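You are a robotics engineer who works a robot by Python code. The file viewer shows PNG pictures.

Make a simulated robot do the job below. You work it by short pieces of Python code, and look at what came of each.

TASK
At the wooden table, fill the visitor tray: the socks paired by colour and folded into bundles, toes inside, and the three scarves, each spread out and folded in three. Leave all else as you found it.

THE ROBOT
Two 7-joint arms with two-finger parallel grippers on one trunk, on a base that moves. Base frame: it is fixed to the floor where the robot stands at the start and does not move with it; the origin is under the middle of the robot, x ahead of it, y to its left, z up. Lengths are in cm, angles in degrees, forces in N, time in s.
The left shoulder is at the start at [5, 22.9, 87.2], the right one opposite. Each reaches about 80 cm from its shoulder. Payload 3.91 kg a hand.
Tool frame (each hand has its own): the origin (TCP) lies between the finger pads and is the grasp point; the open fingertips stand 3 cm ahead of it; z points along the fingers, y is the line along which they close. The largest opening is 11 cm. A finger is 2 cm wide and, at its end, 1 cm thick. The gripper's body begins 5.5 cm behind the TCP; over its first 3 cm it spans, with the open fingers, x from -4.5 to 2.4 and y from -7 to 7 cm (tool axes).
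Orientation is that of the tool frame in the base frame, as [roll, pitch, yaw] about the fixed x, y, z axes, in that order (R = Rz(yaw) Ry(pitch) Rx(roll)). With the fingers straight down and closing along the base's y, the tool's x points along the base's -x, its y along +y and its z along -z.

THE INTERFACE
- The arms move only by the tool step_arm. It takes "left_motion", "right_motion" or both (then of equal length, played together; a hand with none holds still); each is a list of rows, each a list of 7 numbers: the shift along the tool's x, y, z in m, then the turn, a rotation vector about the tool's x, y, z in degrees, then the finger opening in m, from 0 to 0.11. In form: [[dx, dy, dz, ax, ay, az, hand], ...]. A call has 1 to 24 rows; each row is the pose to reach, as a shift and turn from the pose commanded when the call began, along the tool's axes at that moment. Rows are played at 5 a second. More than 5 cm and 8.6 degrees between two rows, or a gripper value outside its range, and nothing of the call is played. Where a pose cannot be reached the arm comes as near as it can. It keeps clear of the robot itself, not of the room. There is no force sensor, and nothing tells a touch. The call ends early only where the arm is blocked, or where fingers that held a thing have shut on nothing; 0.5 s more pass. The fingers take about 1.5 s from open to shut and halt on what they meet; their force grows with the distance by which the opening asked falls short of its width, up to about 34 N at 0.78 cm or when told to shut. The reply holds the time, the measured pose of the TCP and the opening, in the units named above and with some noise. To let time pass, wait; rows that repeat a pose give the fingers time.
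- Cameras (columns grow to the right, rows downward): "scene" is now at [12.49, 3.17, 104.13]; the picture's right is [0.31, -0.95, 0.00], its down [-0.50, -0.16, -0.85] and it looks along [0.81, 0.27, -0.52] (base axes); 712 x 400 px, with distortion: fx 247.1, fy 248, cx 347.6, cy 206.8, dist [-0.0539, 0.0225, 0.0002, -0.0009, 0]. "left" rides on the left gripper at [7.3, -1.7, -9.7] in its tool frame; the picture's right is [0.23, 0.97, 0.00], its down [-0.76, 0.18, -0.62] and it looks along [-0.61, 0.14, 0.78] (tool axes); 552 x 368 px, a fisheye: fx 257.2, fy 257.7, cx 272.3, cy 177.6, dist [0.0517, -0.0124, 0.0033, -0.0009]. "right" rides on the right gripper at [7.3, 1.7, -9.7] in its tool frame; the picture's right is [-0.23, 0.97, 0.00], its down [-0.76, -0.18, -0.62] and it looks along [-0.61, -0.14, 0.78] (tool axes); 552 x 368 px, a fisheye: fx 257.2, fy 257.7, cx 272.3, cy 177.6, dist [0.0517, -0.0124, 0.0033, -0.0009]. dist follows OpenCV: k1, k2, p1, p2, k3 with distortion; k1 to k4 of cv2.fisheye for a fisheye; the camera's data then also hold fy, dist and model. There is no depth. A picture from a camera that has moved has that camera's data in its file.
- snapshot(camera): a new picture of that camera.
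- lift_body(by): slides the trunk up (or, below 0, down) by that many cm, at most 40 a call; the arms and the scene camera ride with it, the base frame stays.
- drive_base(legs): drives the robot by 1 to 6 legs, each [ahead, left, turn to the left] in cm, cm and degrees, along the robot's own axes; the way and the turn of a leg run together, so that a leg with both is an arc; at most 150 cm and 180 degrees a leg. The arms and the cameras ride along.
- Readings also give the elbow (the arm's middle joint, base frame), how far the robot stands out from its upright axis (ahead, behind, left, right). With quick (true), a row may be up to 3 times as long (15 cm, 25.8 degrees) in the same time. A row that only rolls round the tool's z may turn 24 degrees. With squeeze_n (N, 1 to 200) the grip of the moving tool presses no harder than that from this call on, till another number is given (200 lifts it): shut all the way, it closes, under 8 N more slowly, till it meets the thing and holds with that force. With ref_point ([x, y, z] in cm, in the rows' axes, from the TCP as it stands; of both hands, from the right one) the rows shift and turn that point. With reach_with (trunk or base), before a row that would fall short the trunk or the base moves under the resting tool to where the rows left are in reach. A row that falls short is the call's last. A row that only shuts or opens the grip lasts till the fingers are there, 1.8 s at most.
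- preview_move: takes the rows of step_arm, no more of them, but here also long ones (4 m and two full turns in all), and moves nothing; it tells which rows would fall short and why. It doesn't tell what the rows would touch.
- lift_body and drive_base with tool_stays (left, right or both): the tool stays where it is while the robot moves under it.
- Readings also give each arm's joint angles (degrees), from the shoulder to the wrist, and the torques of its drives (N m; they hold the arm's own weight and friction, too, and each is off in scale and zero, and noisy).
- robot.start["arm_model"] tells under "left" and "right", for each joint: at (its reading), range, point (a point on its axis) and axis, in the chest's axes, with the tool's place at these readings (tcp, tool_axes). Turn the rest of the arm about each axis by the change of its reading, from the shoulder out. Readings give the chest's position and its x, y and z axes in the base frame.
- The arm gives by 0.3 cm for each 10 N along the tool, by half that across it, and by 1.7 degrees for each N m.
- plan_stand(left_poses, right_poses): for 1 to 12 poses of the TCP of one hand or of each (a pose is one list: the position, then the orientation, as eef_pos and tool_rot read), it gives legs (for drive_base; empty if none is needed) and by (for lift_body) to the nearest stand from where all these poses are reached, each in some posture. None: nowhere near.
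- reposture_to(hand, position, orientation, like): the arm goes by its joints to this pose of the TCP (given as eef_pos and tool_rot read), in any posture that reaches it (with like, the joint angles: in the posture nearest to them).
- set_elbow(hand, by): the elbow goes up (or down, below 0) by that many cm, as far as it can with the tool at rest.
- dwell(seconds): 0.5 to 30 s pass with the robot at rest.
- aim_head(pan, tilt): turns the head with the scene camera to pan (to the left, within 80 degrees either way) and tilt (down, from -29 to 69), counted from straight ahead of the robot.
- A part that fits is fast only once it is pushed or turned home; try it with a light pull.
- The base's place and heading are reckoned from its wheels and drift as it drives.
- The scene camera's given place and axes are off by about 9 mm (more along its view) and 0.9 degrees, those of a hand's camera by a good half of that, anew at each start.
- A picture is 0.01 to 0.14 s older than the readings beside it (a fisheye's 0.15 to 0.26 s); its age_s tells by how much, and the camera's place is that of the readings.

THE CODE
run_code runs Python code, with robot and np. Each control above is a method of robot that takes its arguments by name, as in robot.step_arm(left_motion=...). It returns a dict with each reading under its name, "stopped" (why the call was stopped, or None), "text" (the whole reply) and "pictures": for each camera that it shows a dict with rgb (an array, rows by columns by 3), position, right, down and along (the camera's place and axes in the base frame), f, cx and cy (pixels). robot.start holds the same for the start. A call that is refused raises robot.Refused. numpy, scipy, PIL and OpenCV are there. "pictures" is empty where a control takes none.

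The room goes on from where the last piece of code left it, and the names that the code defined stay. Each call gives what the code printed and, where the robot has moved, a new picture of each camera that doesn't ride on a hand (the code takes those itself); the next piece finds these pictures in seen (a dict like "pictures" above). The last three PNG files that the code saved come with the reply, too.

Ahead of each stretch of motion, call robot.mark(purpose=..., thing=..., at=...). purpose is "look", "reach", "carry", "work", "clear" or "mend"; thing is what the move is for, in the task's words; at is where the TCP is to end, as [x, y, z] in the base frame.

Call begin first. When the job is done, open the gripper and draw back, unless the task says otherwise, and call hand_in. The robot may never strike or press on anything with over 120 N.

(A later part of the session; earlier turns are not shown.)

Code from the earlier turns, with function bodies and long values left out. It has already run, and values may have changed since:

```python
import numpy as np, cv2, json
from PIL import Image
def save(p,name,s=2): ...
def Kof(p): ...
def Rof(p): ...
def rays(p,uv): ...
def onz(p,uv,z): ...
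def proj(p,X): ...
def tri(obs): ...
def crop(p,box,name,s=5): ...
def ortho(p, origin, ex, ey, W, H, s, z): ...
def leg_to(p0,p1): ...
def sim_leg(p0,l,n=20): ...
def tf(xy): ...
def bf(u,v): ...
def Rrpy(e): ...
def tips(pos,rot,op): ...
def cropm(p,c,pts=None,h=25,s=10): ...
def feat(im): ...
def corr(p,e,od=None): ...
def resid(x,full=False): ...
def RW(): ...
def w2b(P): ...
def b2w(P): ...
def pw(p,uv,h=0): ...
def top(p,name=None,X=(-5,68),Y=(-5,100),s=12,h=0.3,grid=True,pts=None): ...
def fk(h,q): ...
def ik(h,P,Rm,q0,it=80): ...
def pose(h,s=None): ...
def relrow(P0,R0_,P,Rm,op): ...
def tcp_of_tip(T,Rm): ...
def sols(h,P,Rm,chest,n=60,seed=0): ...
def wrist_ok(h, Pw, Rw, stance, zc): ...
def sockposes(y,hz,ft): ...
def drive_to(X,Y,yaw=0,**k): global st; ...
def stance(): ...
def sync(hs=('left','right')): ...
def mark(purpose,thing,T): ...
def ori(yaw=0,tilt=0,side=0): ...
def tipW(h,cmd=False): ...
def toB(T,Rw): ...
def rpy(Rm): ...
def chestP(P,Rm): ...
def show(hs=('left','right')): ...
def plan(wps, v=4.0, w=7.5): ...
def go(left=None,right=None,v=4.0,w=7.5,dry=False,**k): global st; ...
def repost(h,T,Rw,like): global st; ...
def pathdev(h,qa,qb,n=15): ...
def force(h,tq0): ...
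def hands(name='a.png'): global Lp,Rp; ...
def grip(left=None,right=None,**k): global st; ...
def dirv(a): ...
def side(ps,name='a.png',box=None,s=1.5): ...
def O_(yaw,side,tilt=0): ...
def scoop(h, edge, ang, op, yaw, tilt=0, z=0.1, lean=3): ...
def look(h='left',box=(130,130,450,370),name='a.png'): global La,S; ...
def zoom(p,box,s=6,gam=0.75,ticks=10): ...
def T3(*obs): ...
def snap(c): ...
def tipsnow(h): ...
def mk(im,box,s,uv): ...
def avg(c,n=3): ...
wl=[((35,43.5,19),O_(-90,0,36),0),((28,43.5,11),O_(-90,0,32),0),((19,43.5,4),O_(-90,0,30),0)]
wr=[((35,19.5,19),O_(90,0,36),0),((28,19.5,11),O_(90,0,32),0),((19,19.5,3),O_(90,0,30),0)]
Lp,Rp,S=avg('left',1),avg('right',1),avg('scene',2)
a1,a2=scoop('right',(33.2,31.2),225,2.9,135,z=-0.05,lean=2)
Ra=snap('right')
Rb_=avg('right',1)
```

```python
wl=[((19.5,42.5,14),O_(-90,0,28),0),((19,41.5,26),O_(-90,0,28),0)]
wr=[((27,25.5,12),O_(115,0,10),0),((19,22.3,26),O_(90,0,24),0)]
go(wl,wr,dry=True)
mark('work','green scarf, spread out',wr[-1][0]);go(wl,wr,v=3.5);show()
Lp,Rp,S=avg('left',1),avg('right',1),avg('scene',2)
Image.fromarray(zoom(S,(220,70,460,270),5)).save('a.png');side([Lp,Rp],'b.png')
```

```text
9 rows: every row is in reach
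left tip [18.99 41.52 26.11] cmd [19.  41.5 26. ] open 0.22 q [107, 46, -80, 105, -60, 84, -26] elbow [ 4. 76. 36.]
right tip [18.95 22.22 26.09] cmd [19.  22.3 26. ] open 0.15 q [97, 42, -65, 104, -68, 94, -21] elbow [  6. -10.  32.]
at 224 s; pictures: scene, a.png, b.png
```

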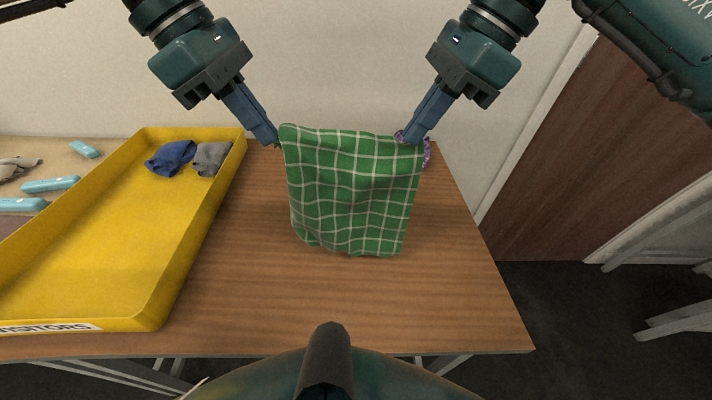

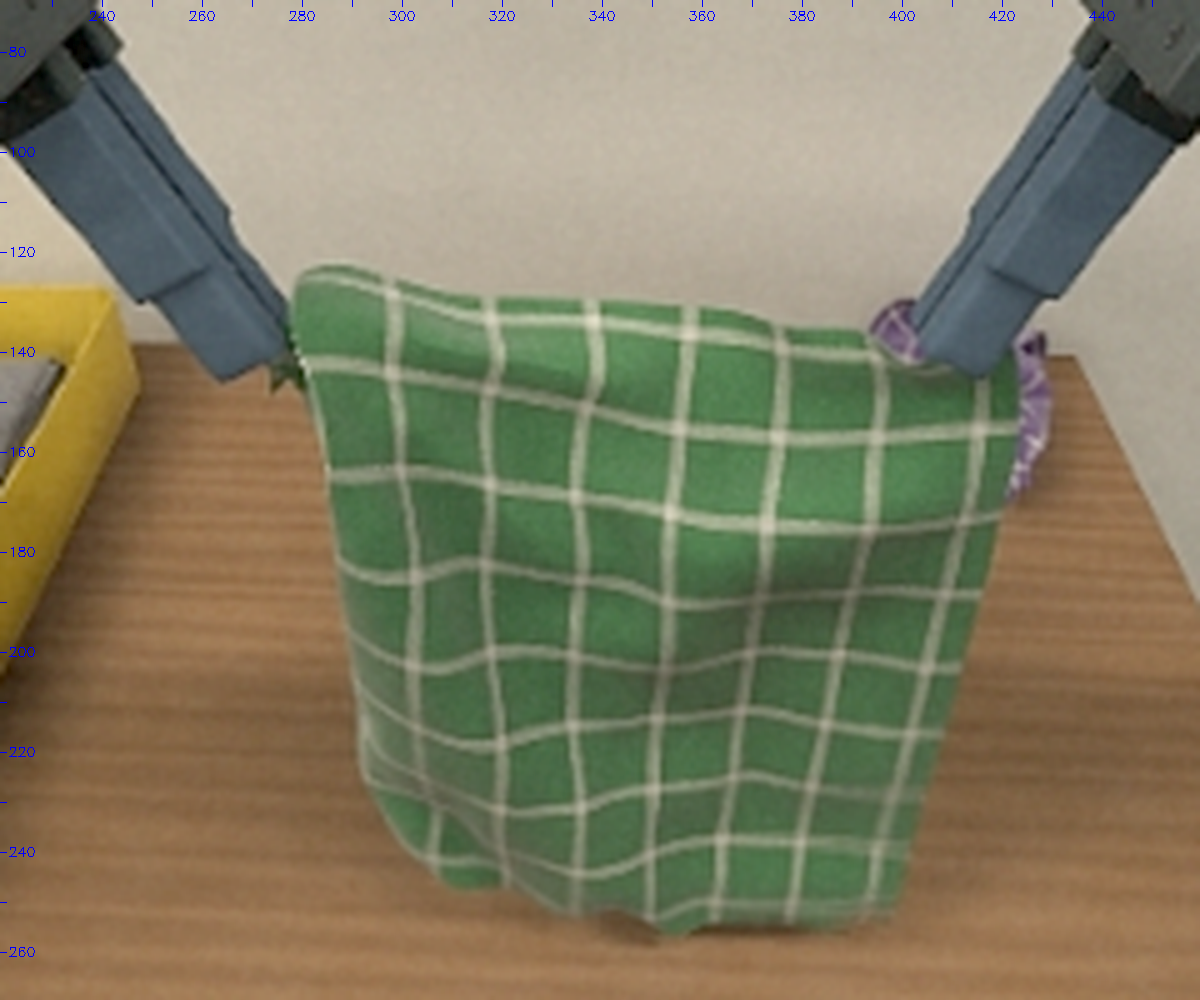

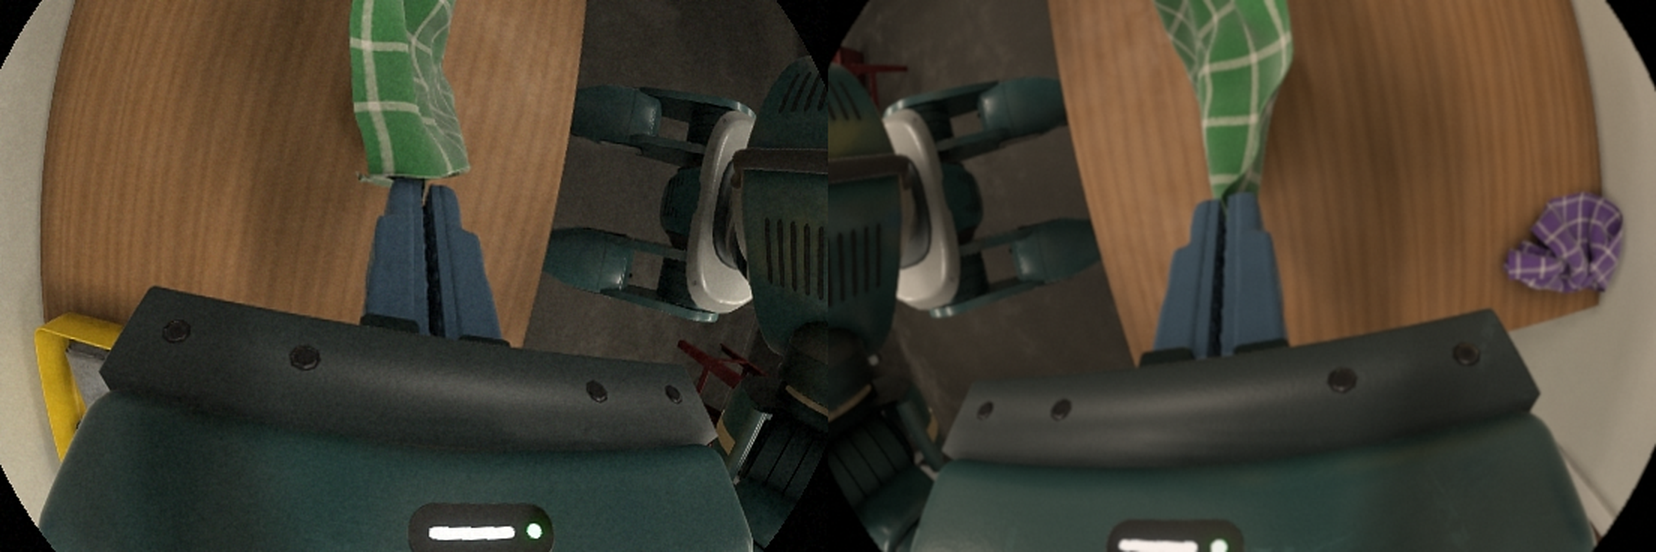

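```python
wl=[((14,41.7,32),O_(-90,0,32),0),((7,41.7,33),O_(-90,0,34),0)]
wr=[((14,22.1,33),O_(90,0,30),0),((7,22.1,34),O_(90,0,33),0)]
go(wl,wr,dry=True)
mark('work','green scarf, spread out',wr[-1][0]);go(wl,wr,v=3);show()
Lp,Rp,S=avg('left',1),avg('right',1),avg('scene',2)
Image.fromarray(zoom(S,(190,70,490,350),4)).save('a.png')
```

```text
5 rows: every row is in reach
left tip [ 6.99 41.69 33.03] cmd [ 7.  41.7 33. ] open 0.22 q [115, 56, -69, 121, -46, 82, -12] elbow [-1. 79. 37.]
right tip [ 6.97 22.01 34.01] cmd [ 7.  22.1 34. ] open 0.15 q [105, 50, -54, 120, -50, 91, -5] elbow [  3. -14.  35.]
at 228 s; pictures: scene, a.png
```

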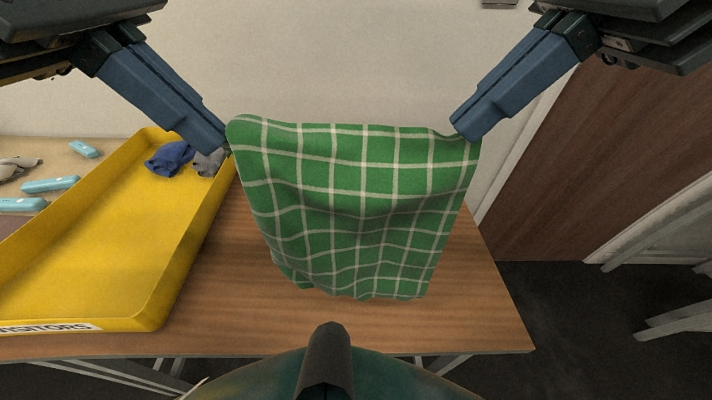

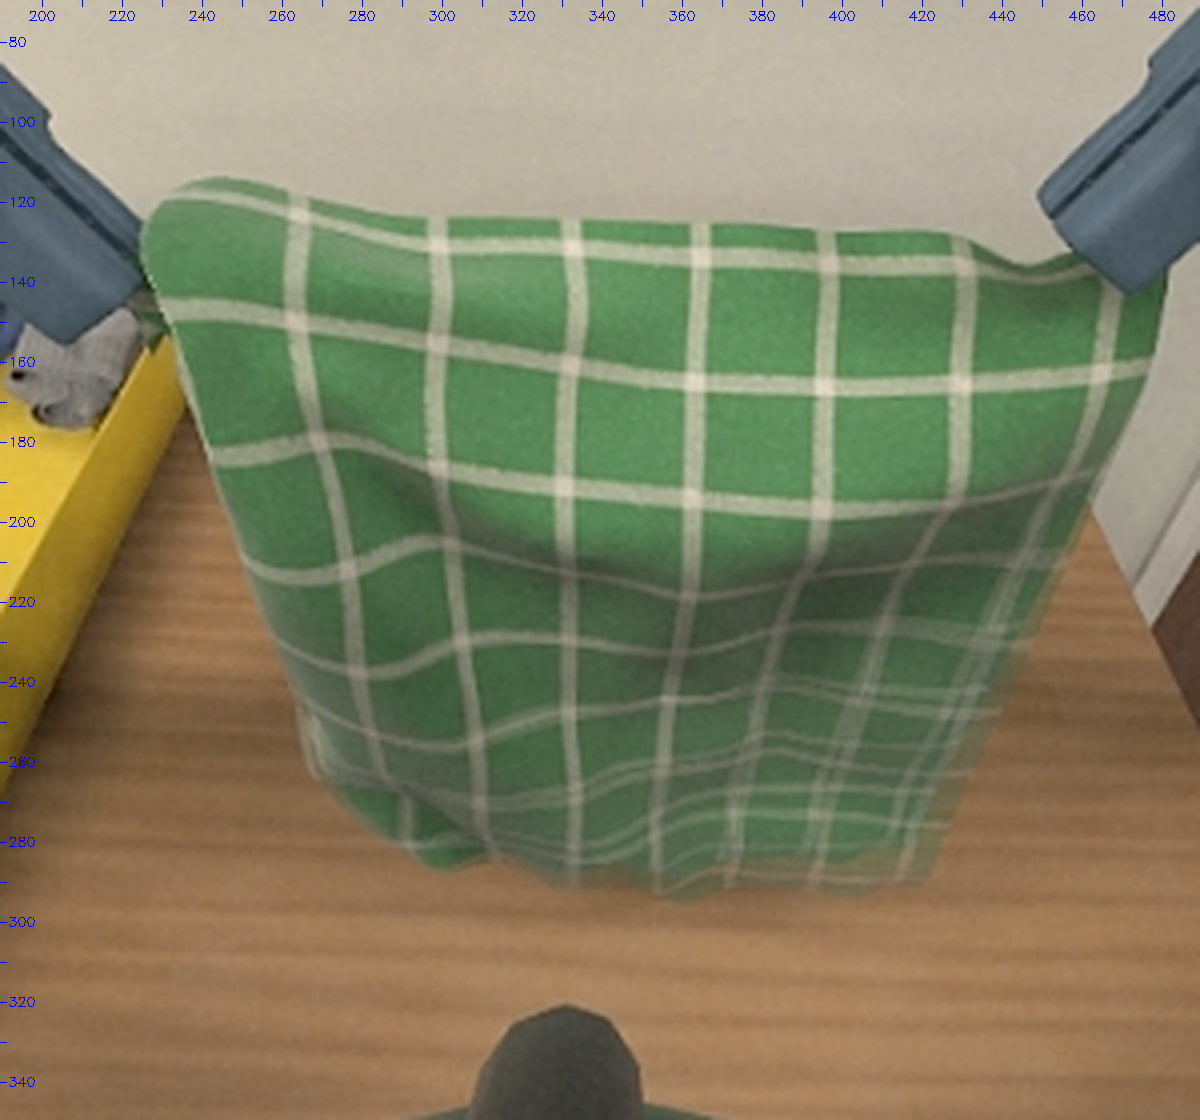

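```python
Lp,Rp,S=avg('left',1),avg('right',1),avg('scene',1)
Image.fromarray(np.hstack([zoom(Lp,(190,0,370,170),5),zoom(Rp,(170,0,350,170),5)])).save('a.png');Image.fromarray(zoom(S,(190,70,490,350),4)).save('b.png')
```

```text
at 229 s; pictures: a.png, b.png
```

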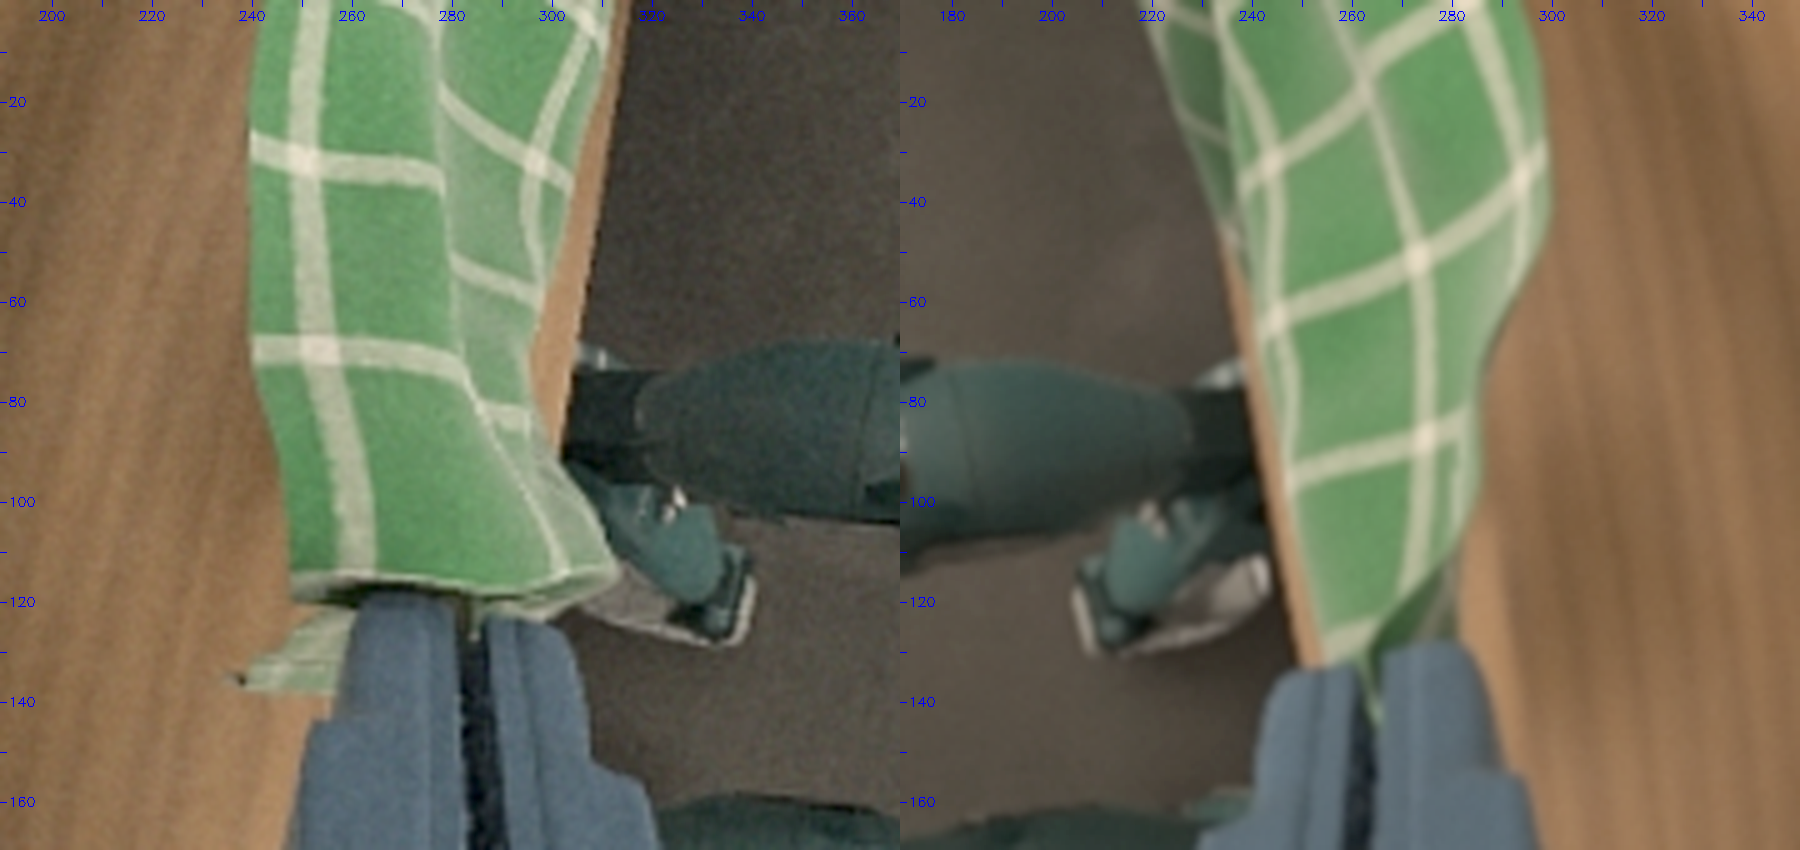

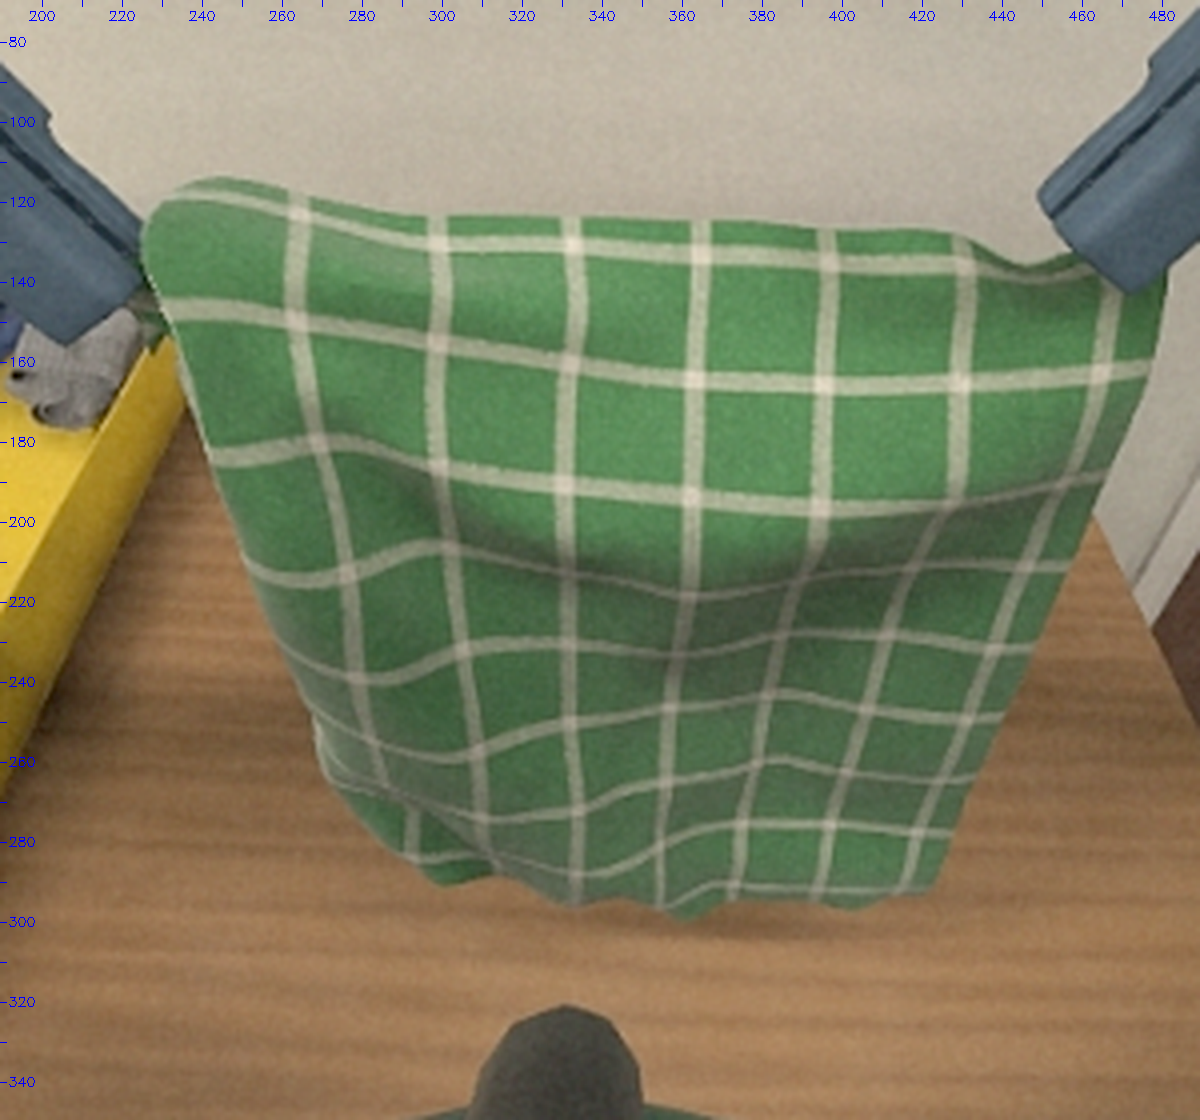

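```python
wl=[((7,43.6,33.3),O_(-90,0,34),0,4)];wr=[((7,20.2,33.7),O_(90,0,33),0,4)]
mark('work','green scarf, spread out',wr[-1][0]);go(wl,wr,v=3);show()
Lp,Rp,S=avg('left',1),avg('right',1),avg('scene',1)
Image.fromarray(zoom(S,(170,70,510,350),4)).save('b.png');Image.fromarray(np.hstack([zoom(Lp,(190,0,370,170),4),zoom(Rp,(170,0,350,170),4)])).save('a.png')
```

```text
left tip [ 6.98 43.59 33.37] cmd [ 7.  43.6 33.3] open 0.22 q [115, 59, -68, 121, -44, 85, -15] elbow [-2. 80. 37.]
right tip [ 6.94 20.09 33.68] cmd [ 7.  20.2 33.7] open 0.15 q [103, 54, -53, 120, -49, 92, -8] elbow [  1. -15.  34.]
at 231 s; pictures: scene, b.png, a.png
```

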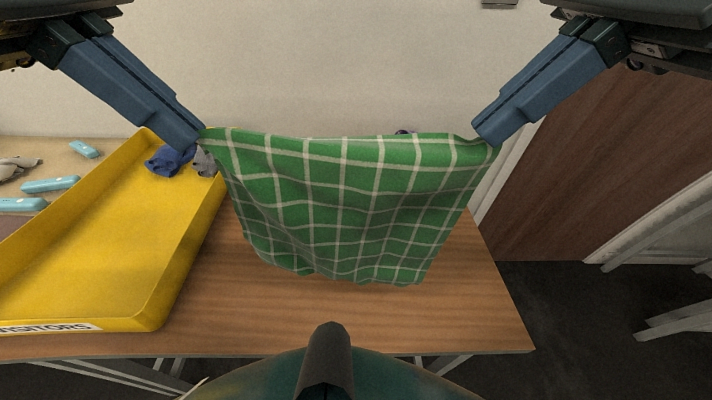

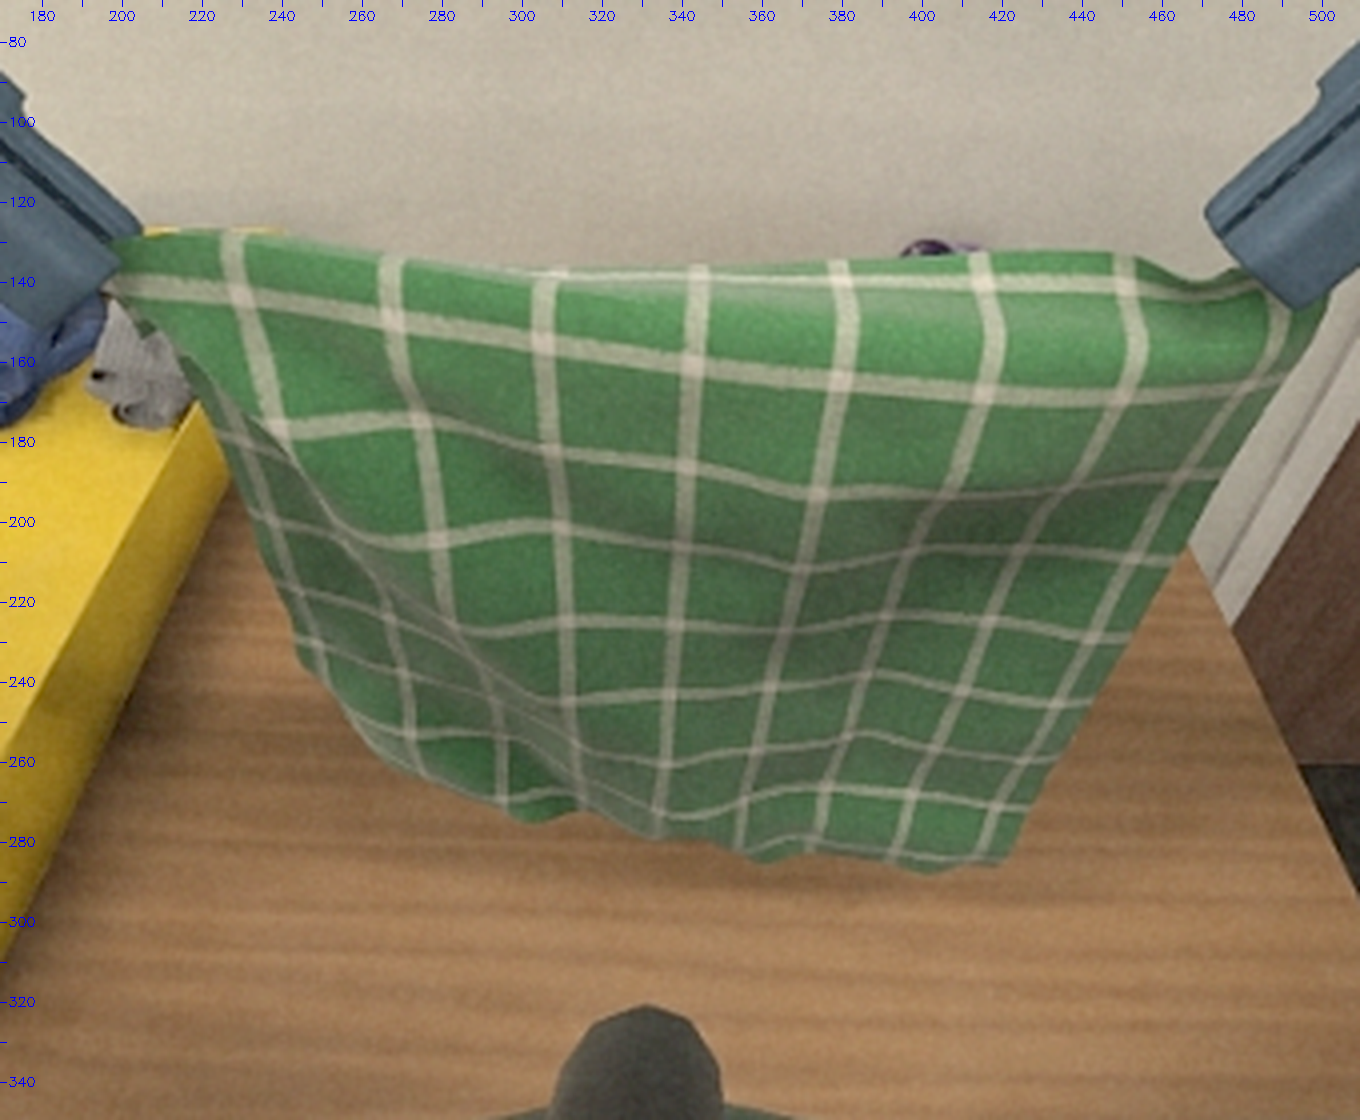

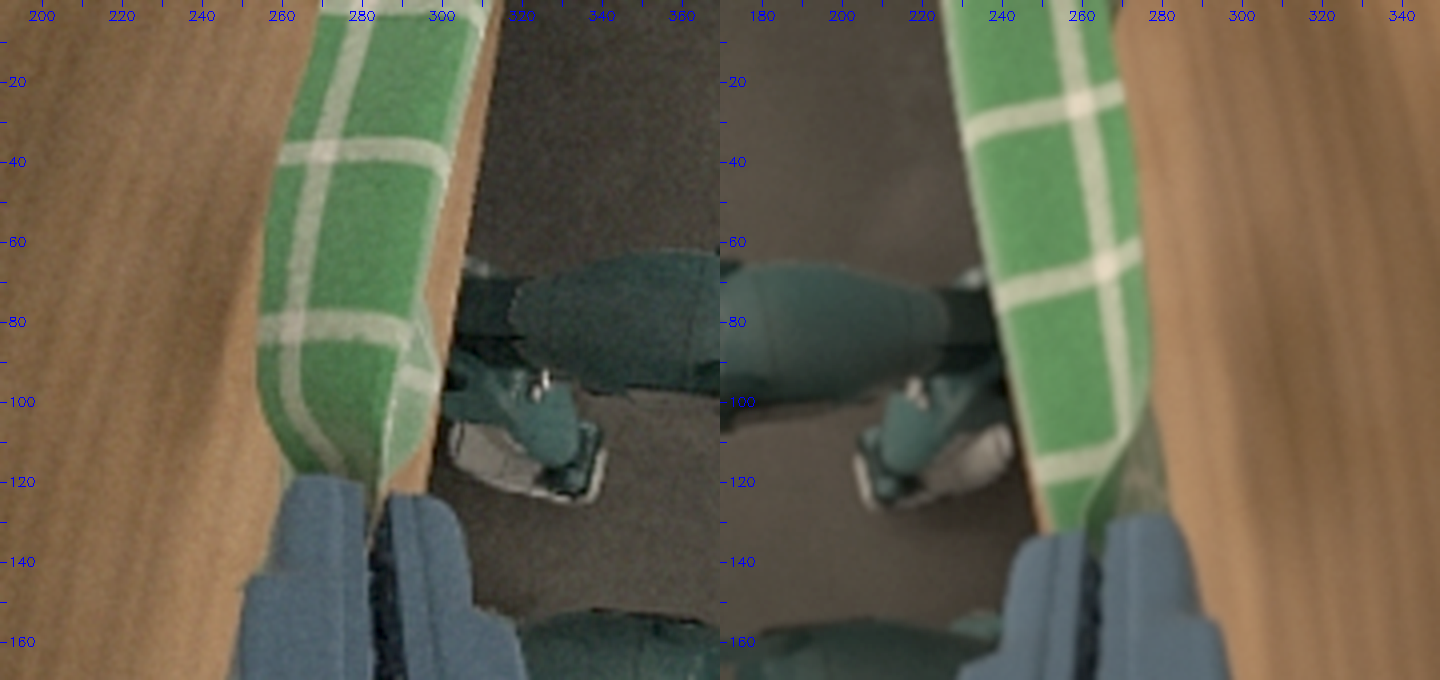

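```python
def both(path,yl,yr,dzl=0,dzr=0):
    # path: (X,Z,tilt inward,lean ahead,opening[,rows])
    return ([((p[0],yl,p[1]+dzl),O_(-90,p[3],p[2]),*p[4:]) for p in path],[((p[0],yr,p[1]+dzr),O_(90,-p[3],p[2]),*p[4:]) for p in path])
wl,wr=both([(7.5,26,32,0,0),(14,19,28,3,0),(23,10.5,24,8,0),(31,3.8,20,10,0),(37,1.6,18,10,0)],43.7,20.1,0.3,0)
go(wl,wr,dry=True)
mark('work','green scarf, spread out',wr[-1][0]);go(wl,wr,v=3);show()
Lp,Rp,S=avg('left',1),avg('right',1),avg('scene',1)
top(S,'a.png',X=(3,46),Y=(10,54),s=20);side([Lp,Rp],'b.png')
```

```text
14 rows: every row is in reach
left tip [36.9  43.72  1.98] cmd [37.  43.7  1.9] open 0.22 q [84, 31, -92, 74, -86, 65, -48] elbow [10. 69. 26.]
right tip [36.94 20.04  1.59] cmd [37.  20.1  1.6] open 0.15 q [76, 30, -78, 73, -95, 72, -48] elbow [ 9. -5. 22.]
at 236 s; pictures: scene, a.png, b.png
```

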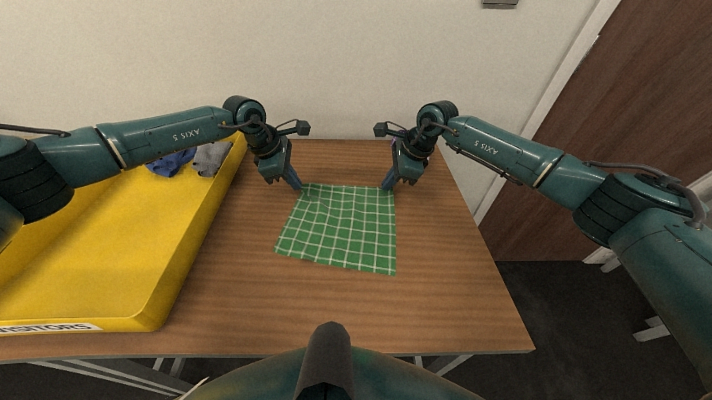

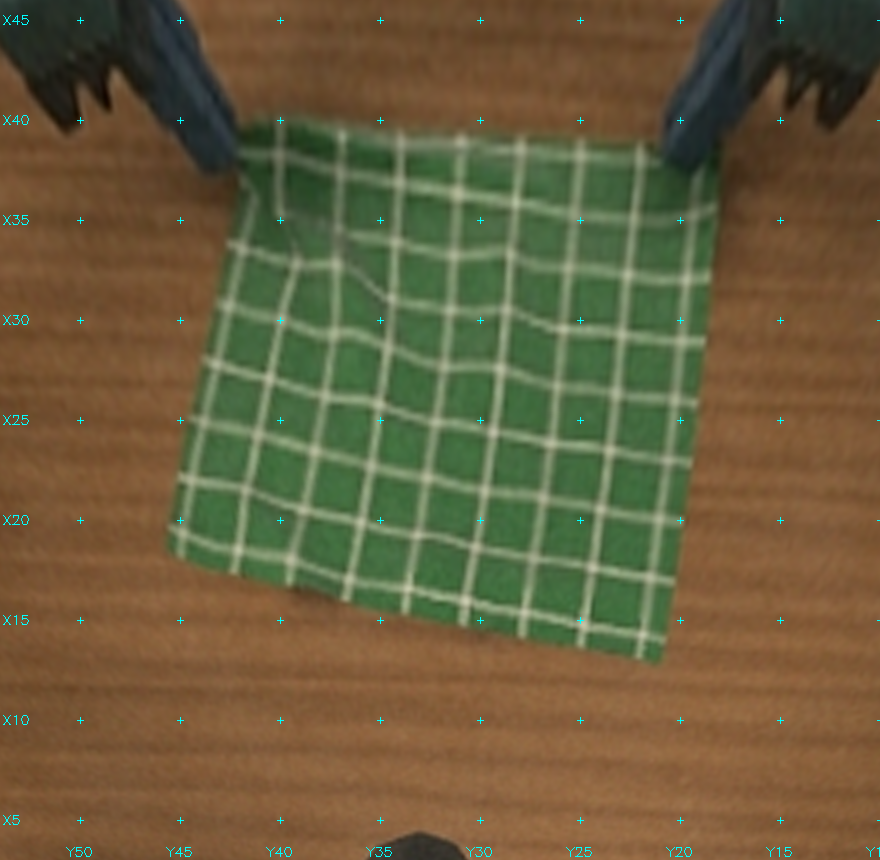

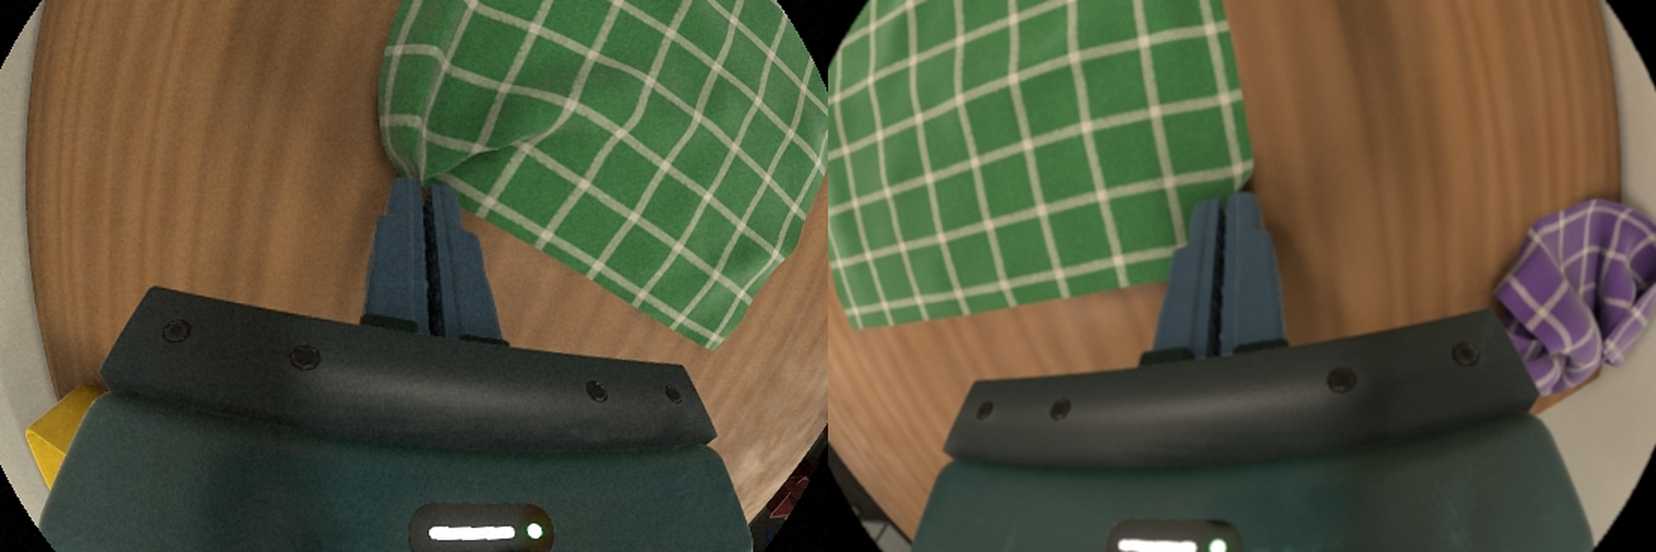

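```python
mark('clear','green scarf',(38,20,5))
wl=[((37.3,43.7,1.5),O_(-90,10,18),0,1),((37.4,43.9,1.5),O_(-90,10,18),3,3),((39,44.5,5.5),O_(-95,3,8),3)]
wr=[((37,20.1,1.0),O_(90,-10,18),0,1),((37,20.1,1.0),O_(90,-10,18),3,3),((37,19.5,5.5),O_(85,-3,8),3)]
go(wl,wr);show()
Lp,Rp,S=avg('left',1),avg('right',1),avg('scene',2)
Image.fromarray(np.hstack([top(p,X=(8,48),Y=(14,50),s=17,h=0.2) for p in(S,Lp,Rp)])).save('a.png');side([Lp,Rp],'b.png')
```

```text
left tip [38.94 44.52  5.53] cmd [39.  44.5  5.5] open 3.01 q [90, 19, -93, 54, -83, 81, -60] elbow [12. 63. 28.]
right tip [37.   19.39  5.52] cmd [37.  19.5  5.5] open 3.04 q [84, 24, -81, 65, -94, 86, -44] elbow [11. -2. 26.]
at 238 s; pictures: scene, a.png, b.png
```

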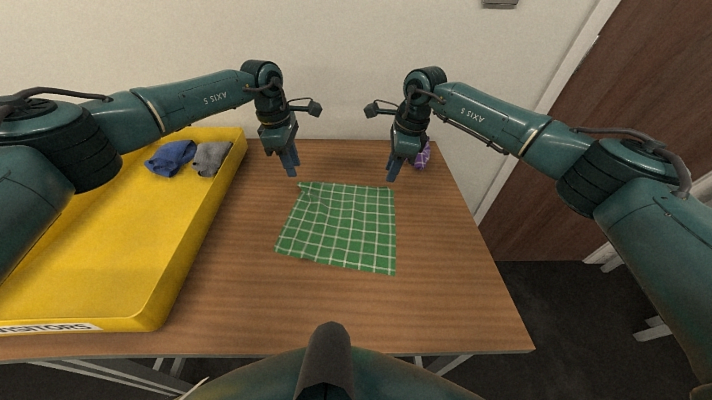

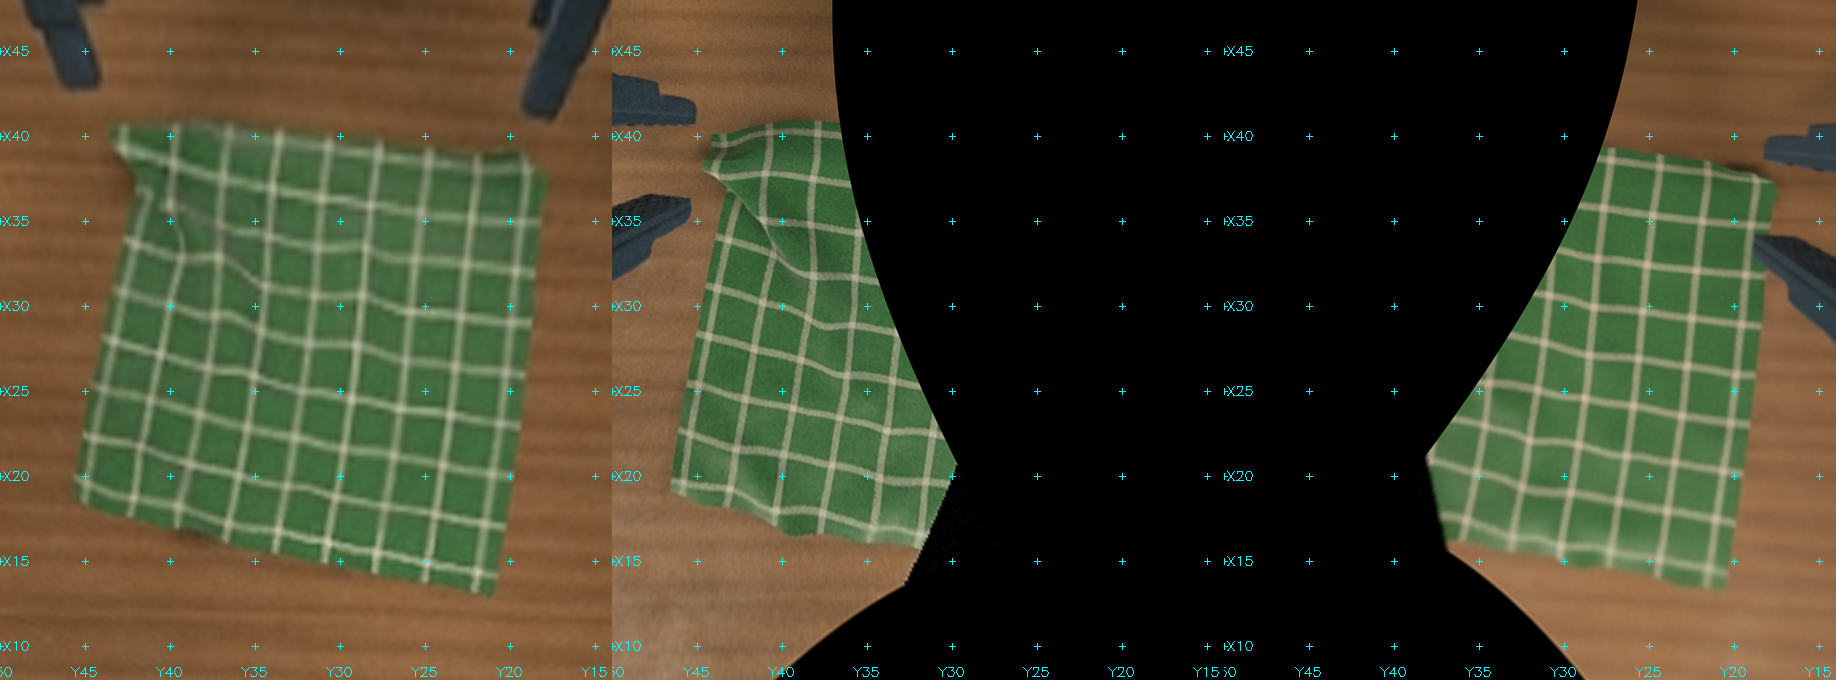

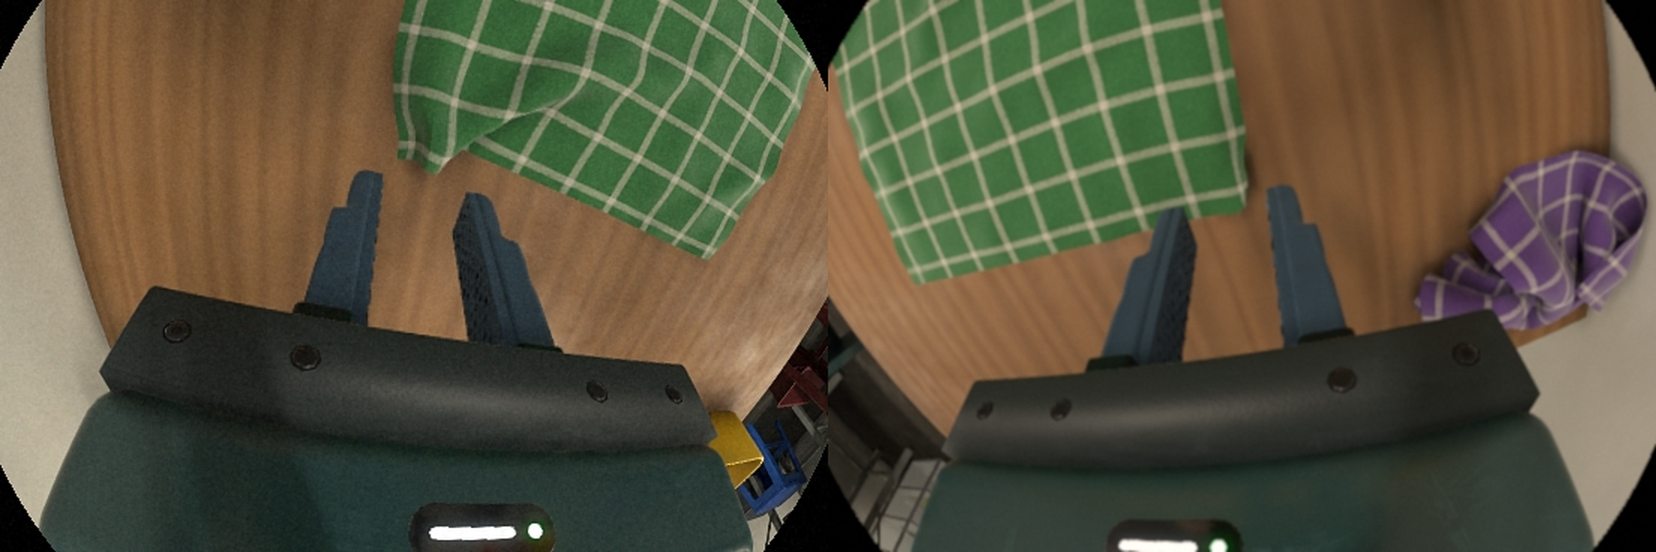

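```python
l1,l2=scoop('left',(41.1,42.0),174,2.6,-96,tilt=7,z=0.15,lean=2)
r1,r2=scoop('right',(38.5,20.0),172,2.6,82,tilt=7,z=0.05,lean=2)
go(l1+l2,r1+r2,dry=True)
mark('reach','green scarf, far edge',r1[-1][0])
go([(l1[0][0]+[0,0,2.5],l1[0][1],2.6)]+l1,[(r1[0][0]+[0,0,2.5],r1[0][1],2.6)]+r1);show()
La,Ra=avg('left',1),avg('right',1)
mark('work','green scarf, far edge',r2[-1][0]);go(l2,r2);show()
Lp,Rp=avg('left',1),avg('right',1)
bx=(160,40,390,220);Image.fromarray(np.vstack([np.hstack([zoom(La,bx,3),zoom(Ra,bx,3)]),np.hstack([zoom(Lp,bx,3),zoom(Rp,bx,3)])])).save('a.png')
```

```text
8 rows: every row is in reach
left tip [39.78 42.11  0.51] cmd [39.81 42.14  0.15] open 2.6 q [85, 7, -94, 34, -82, 83, -70] elbow [13. 57. 26.]
right tip [37.19 20.1   0.2 ] cmd [37.21 20.18  0.05] open 2.54 q [80, 18, -82, 54, -94, 84, -47] elbow [12.  1. 23.]
left tip [38.71 42.24  0.48] cmd [38.71 42.25  0.2 ] open 0.15 q [85, 11, -94, 43, -83, 81, -65] elbow [13. 59. 26.]
right tip [36.07 20.29  0.22] cmd [36.12 20.33  0.1 ] open 0.15 q [79, 20, -82, 60, -94, 84, -43] elbow [12.  0. 23.]
at 241 s; pictures: scene, a.png
```

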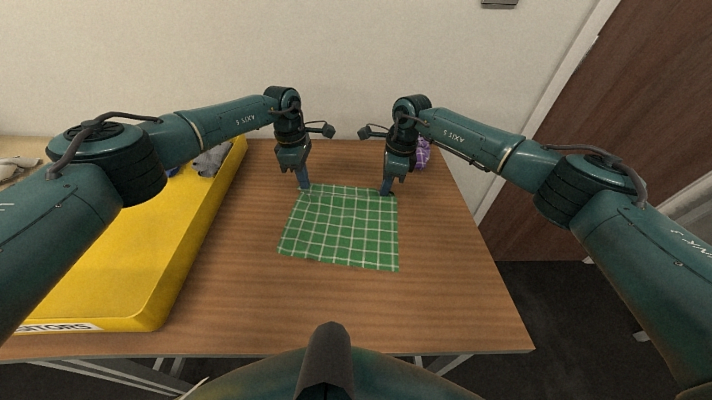

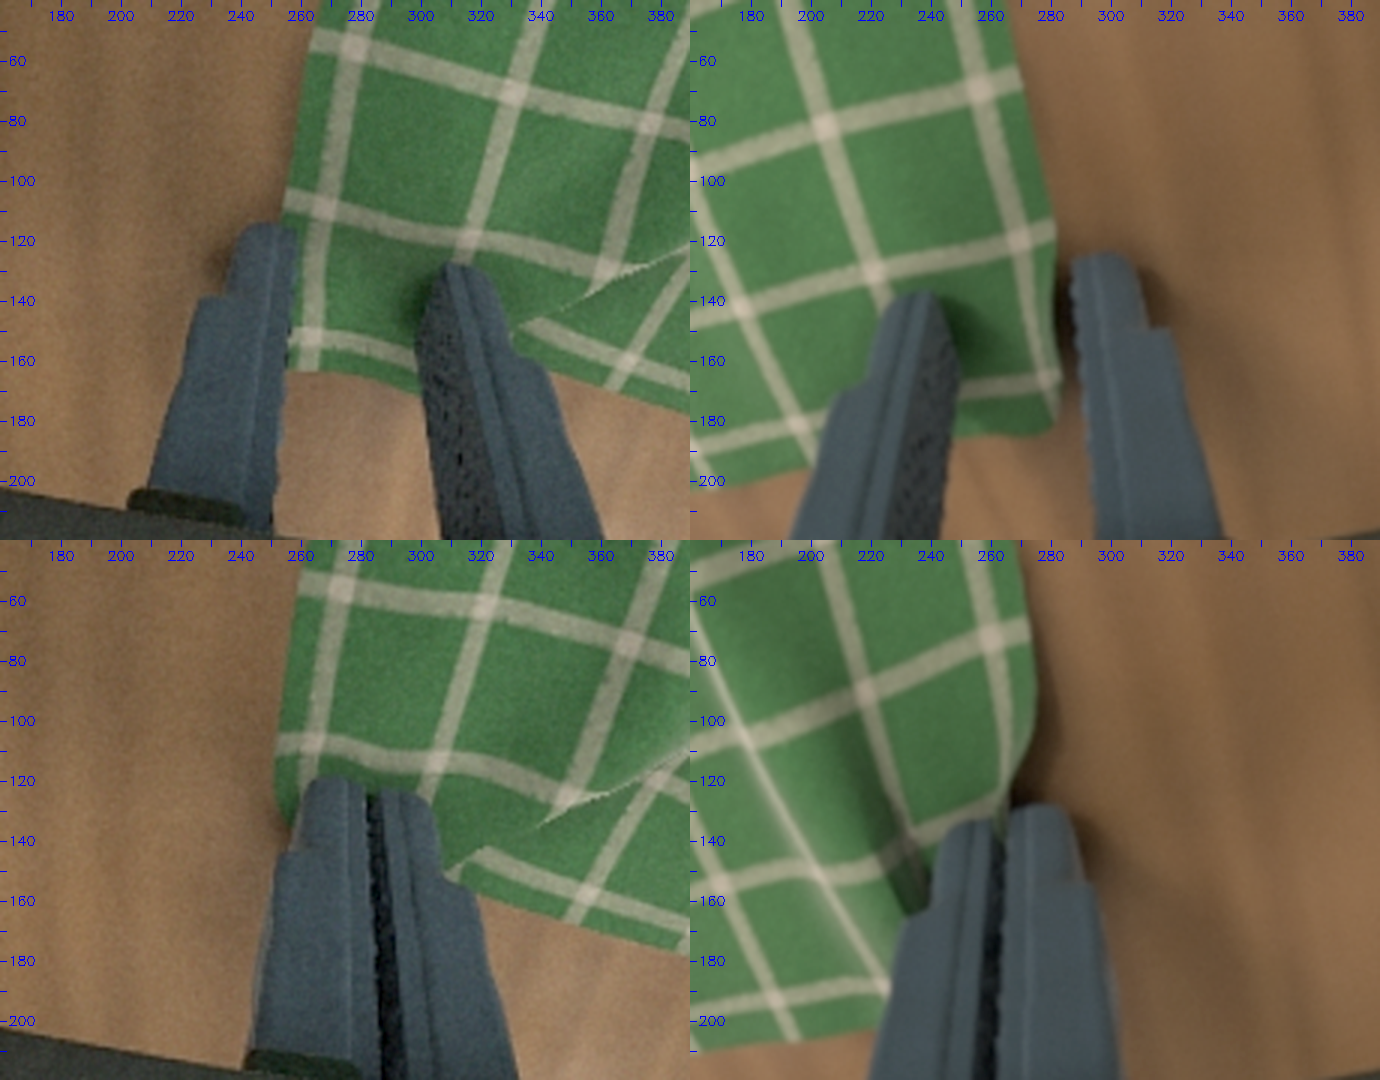

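```python
mark('work','green scarf, first fold',(35.5,20.3,2))
go([((39.6,42.1,2.0),O_(-96,0,7),0,2)],[((35.8,20.3,2),O_(82,0,7),0,2)]);show()
Lp,Rp,S=avg('left',1),avg('right',1),avg('scene',1)
Image.fromarray(np.hstack([zoom(Lp,bx,3),zoom(Rp,bx,3)])).save('a.png');Image.fromarray(zoom(S,(260,150,420,280),7)).save('b.png')
```

```text
left tip [39.55 42.13  2.06] cmd [39.6 42.1  2. ] open 0.15 q [87, 10, -94, 42, -83, 82, -66] elbow [13. 58. 27.]
right tip [35.78 20.2   2.04] cmd [35.8 20.3  2. ] open 0.15 q [81, 22, -82, 64, -95, 85, -41] elbow [12. -1. 24.]
at 242 s; pictures: scene, a.png, b.png
```

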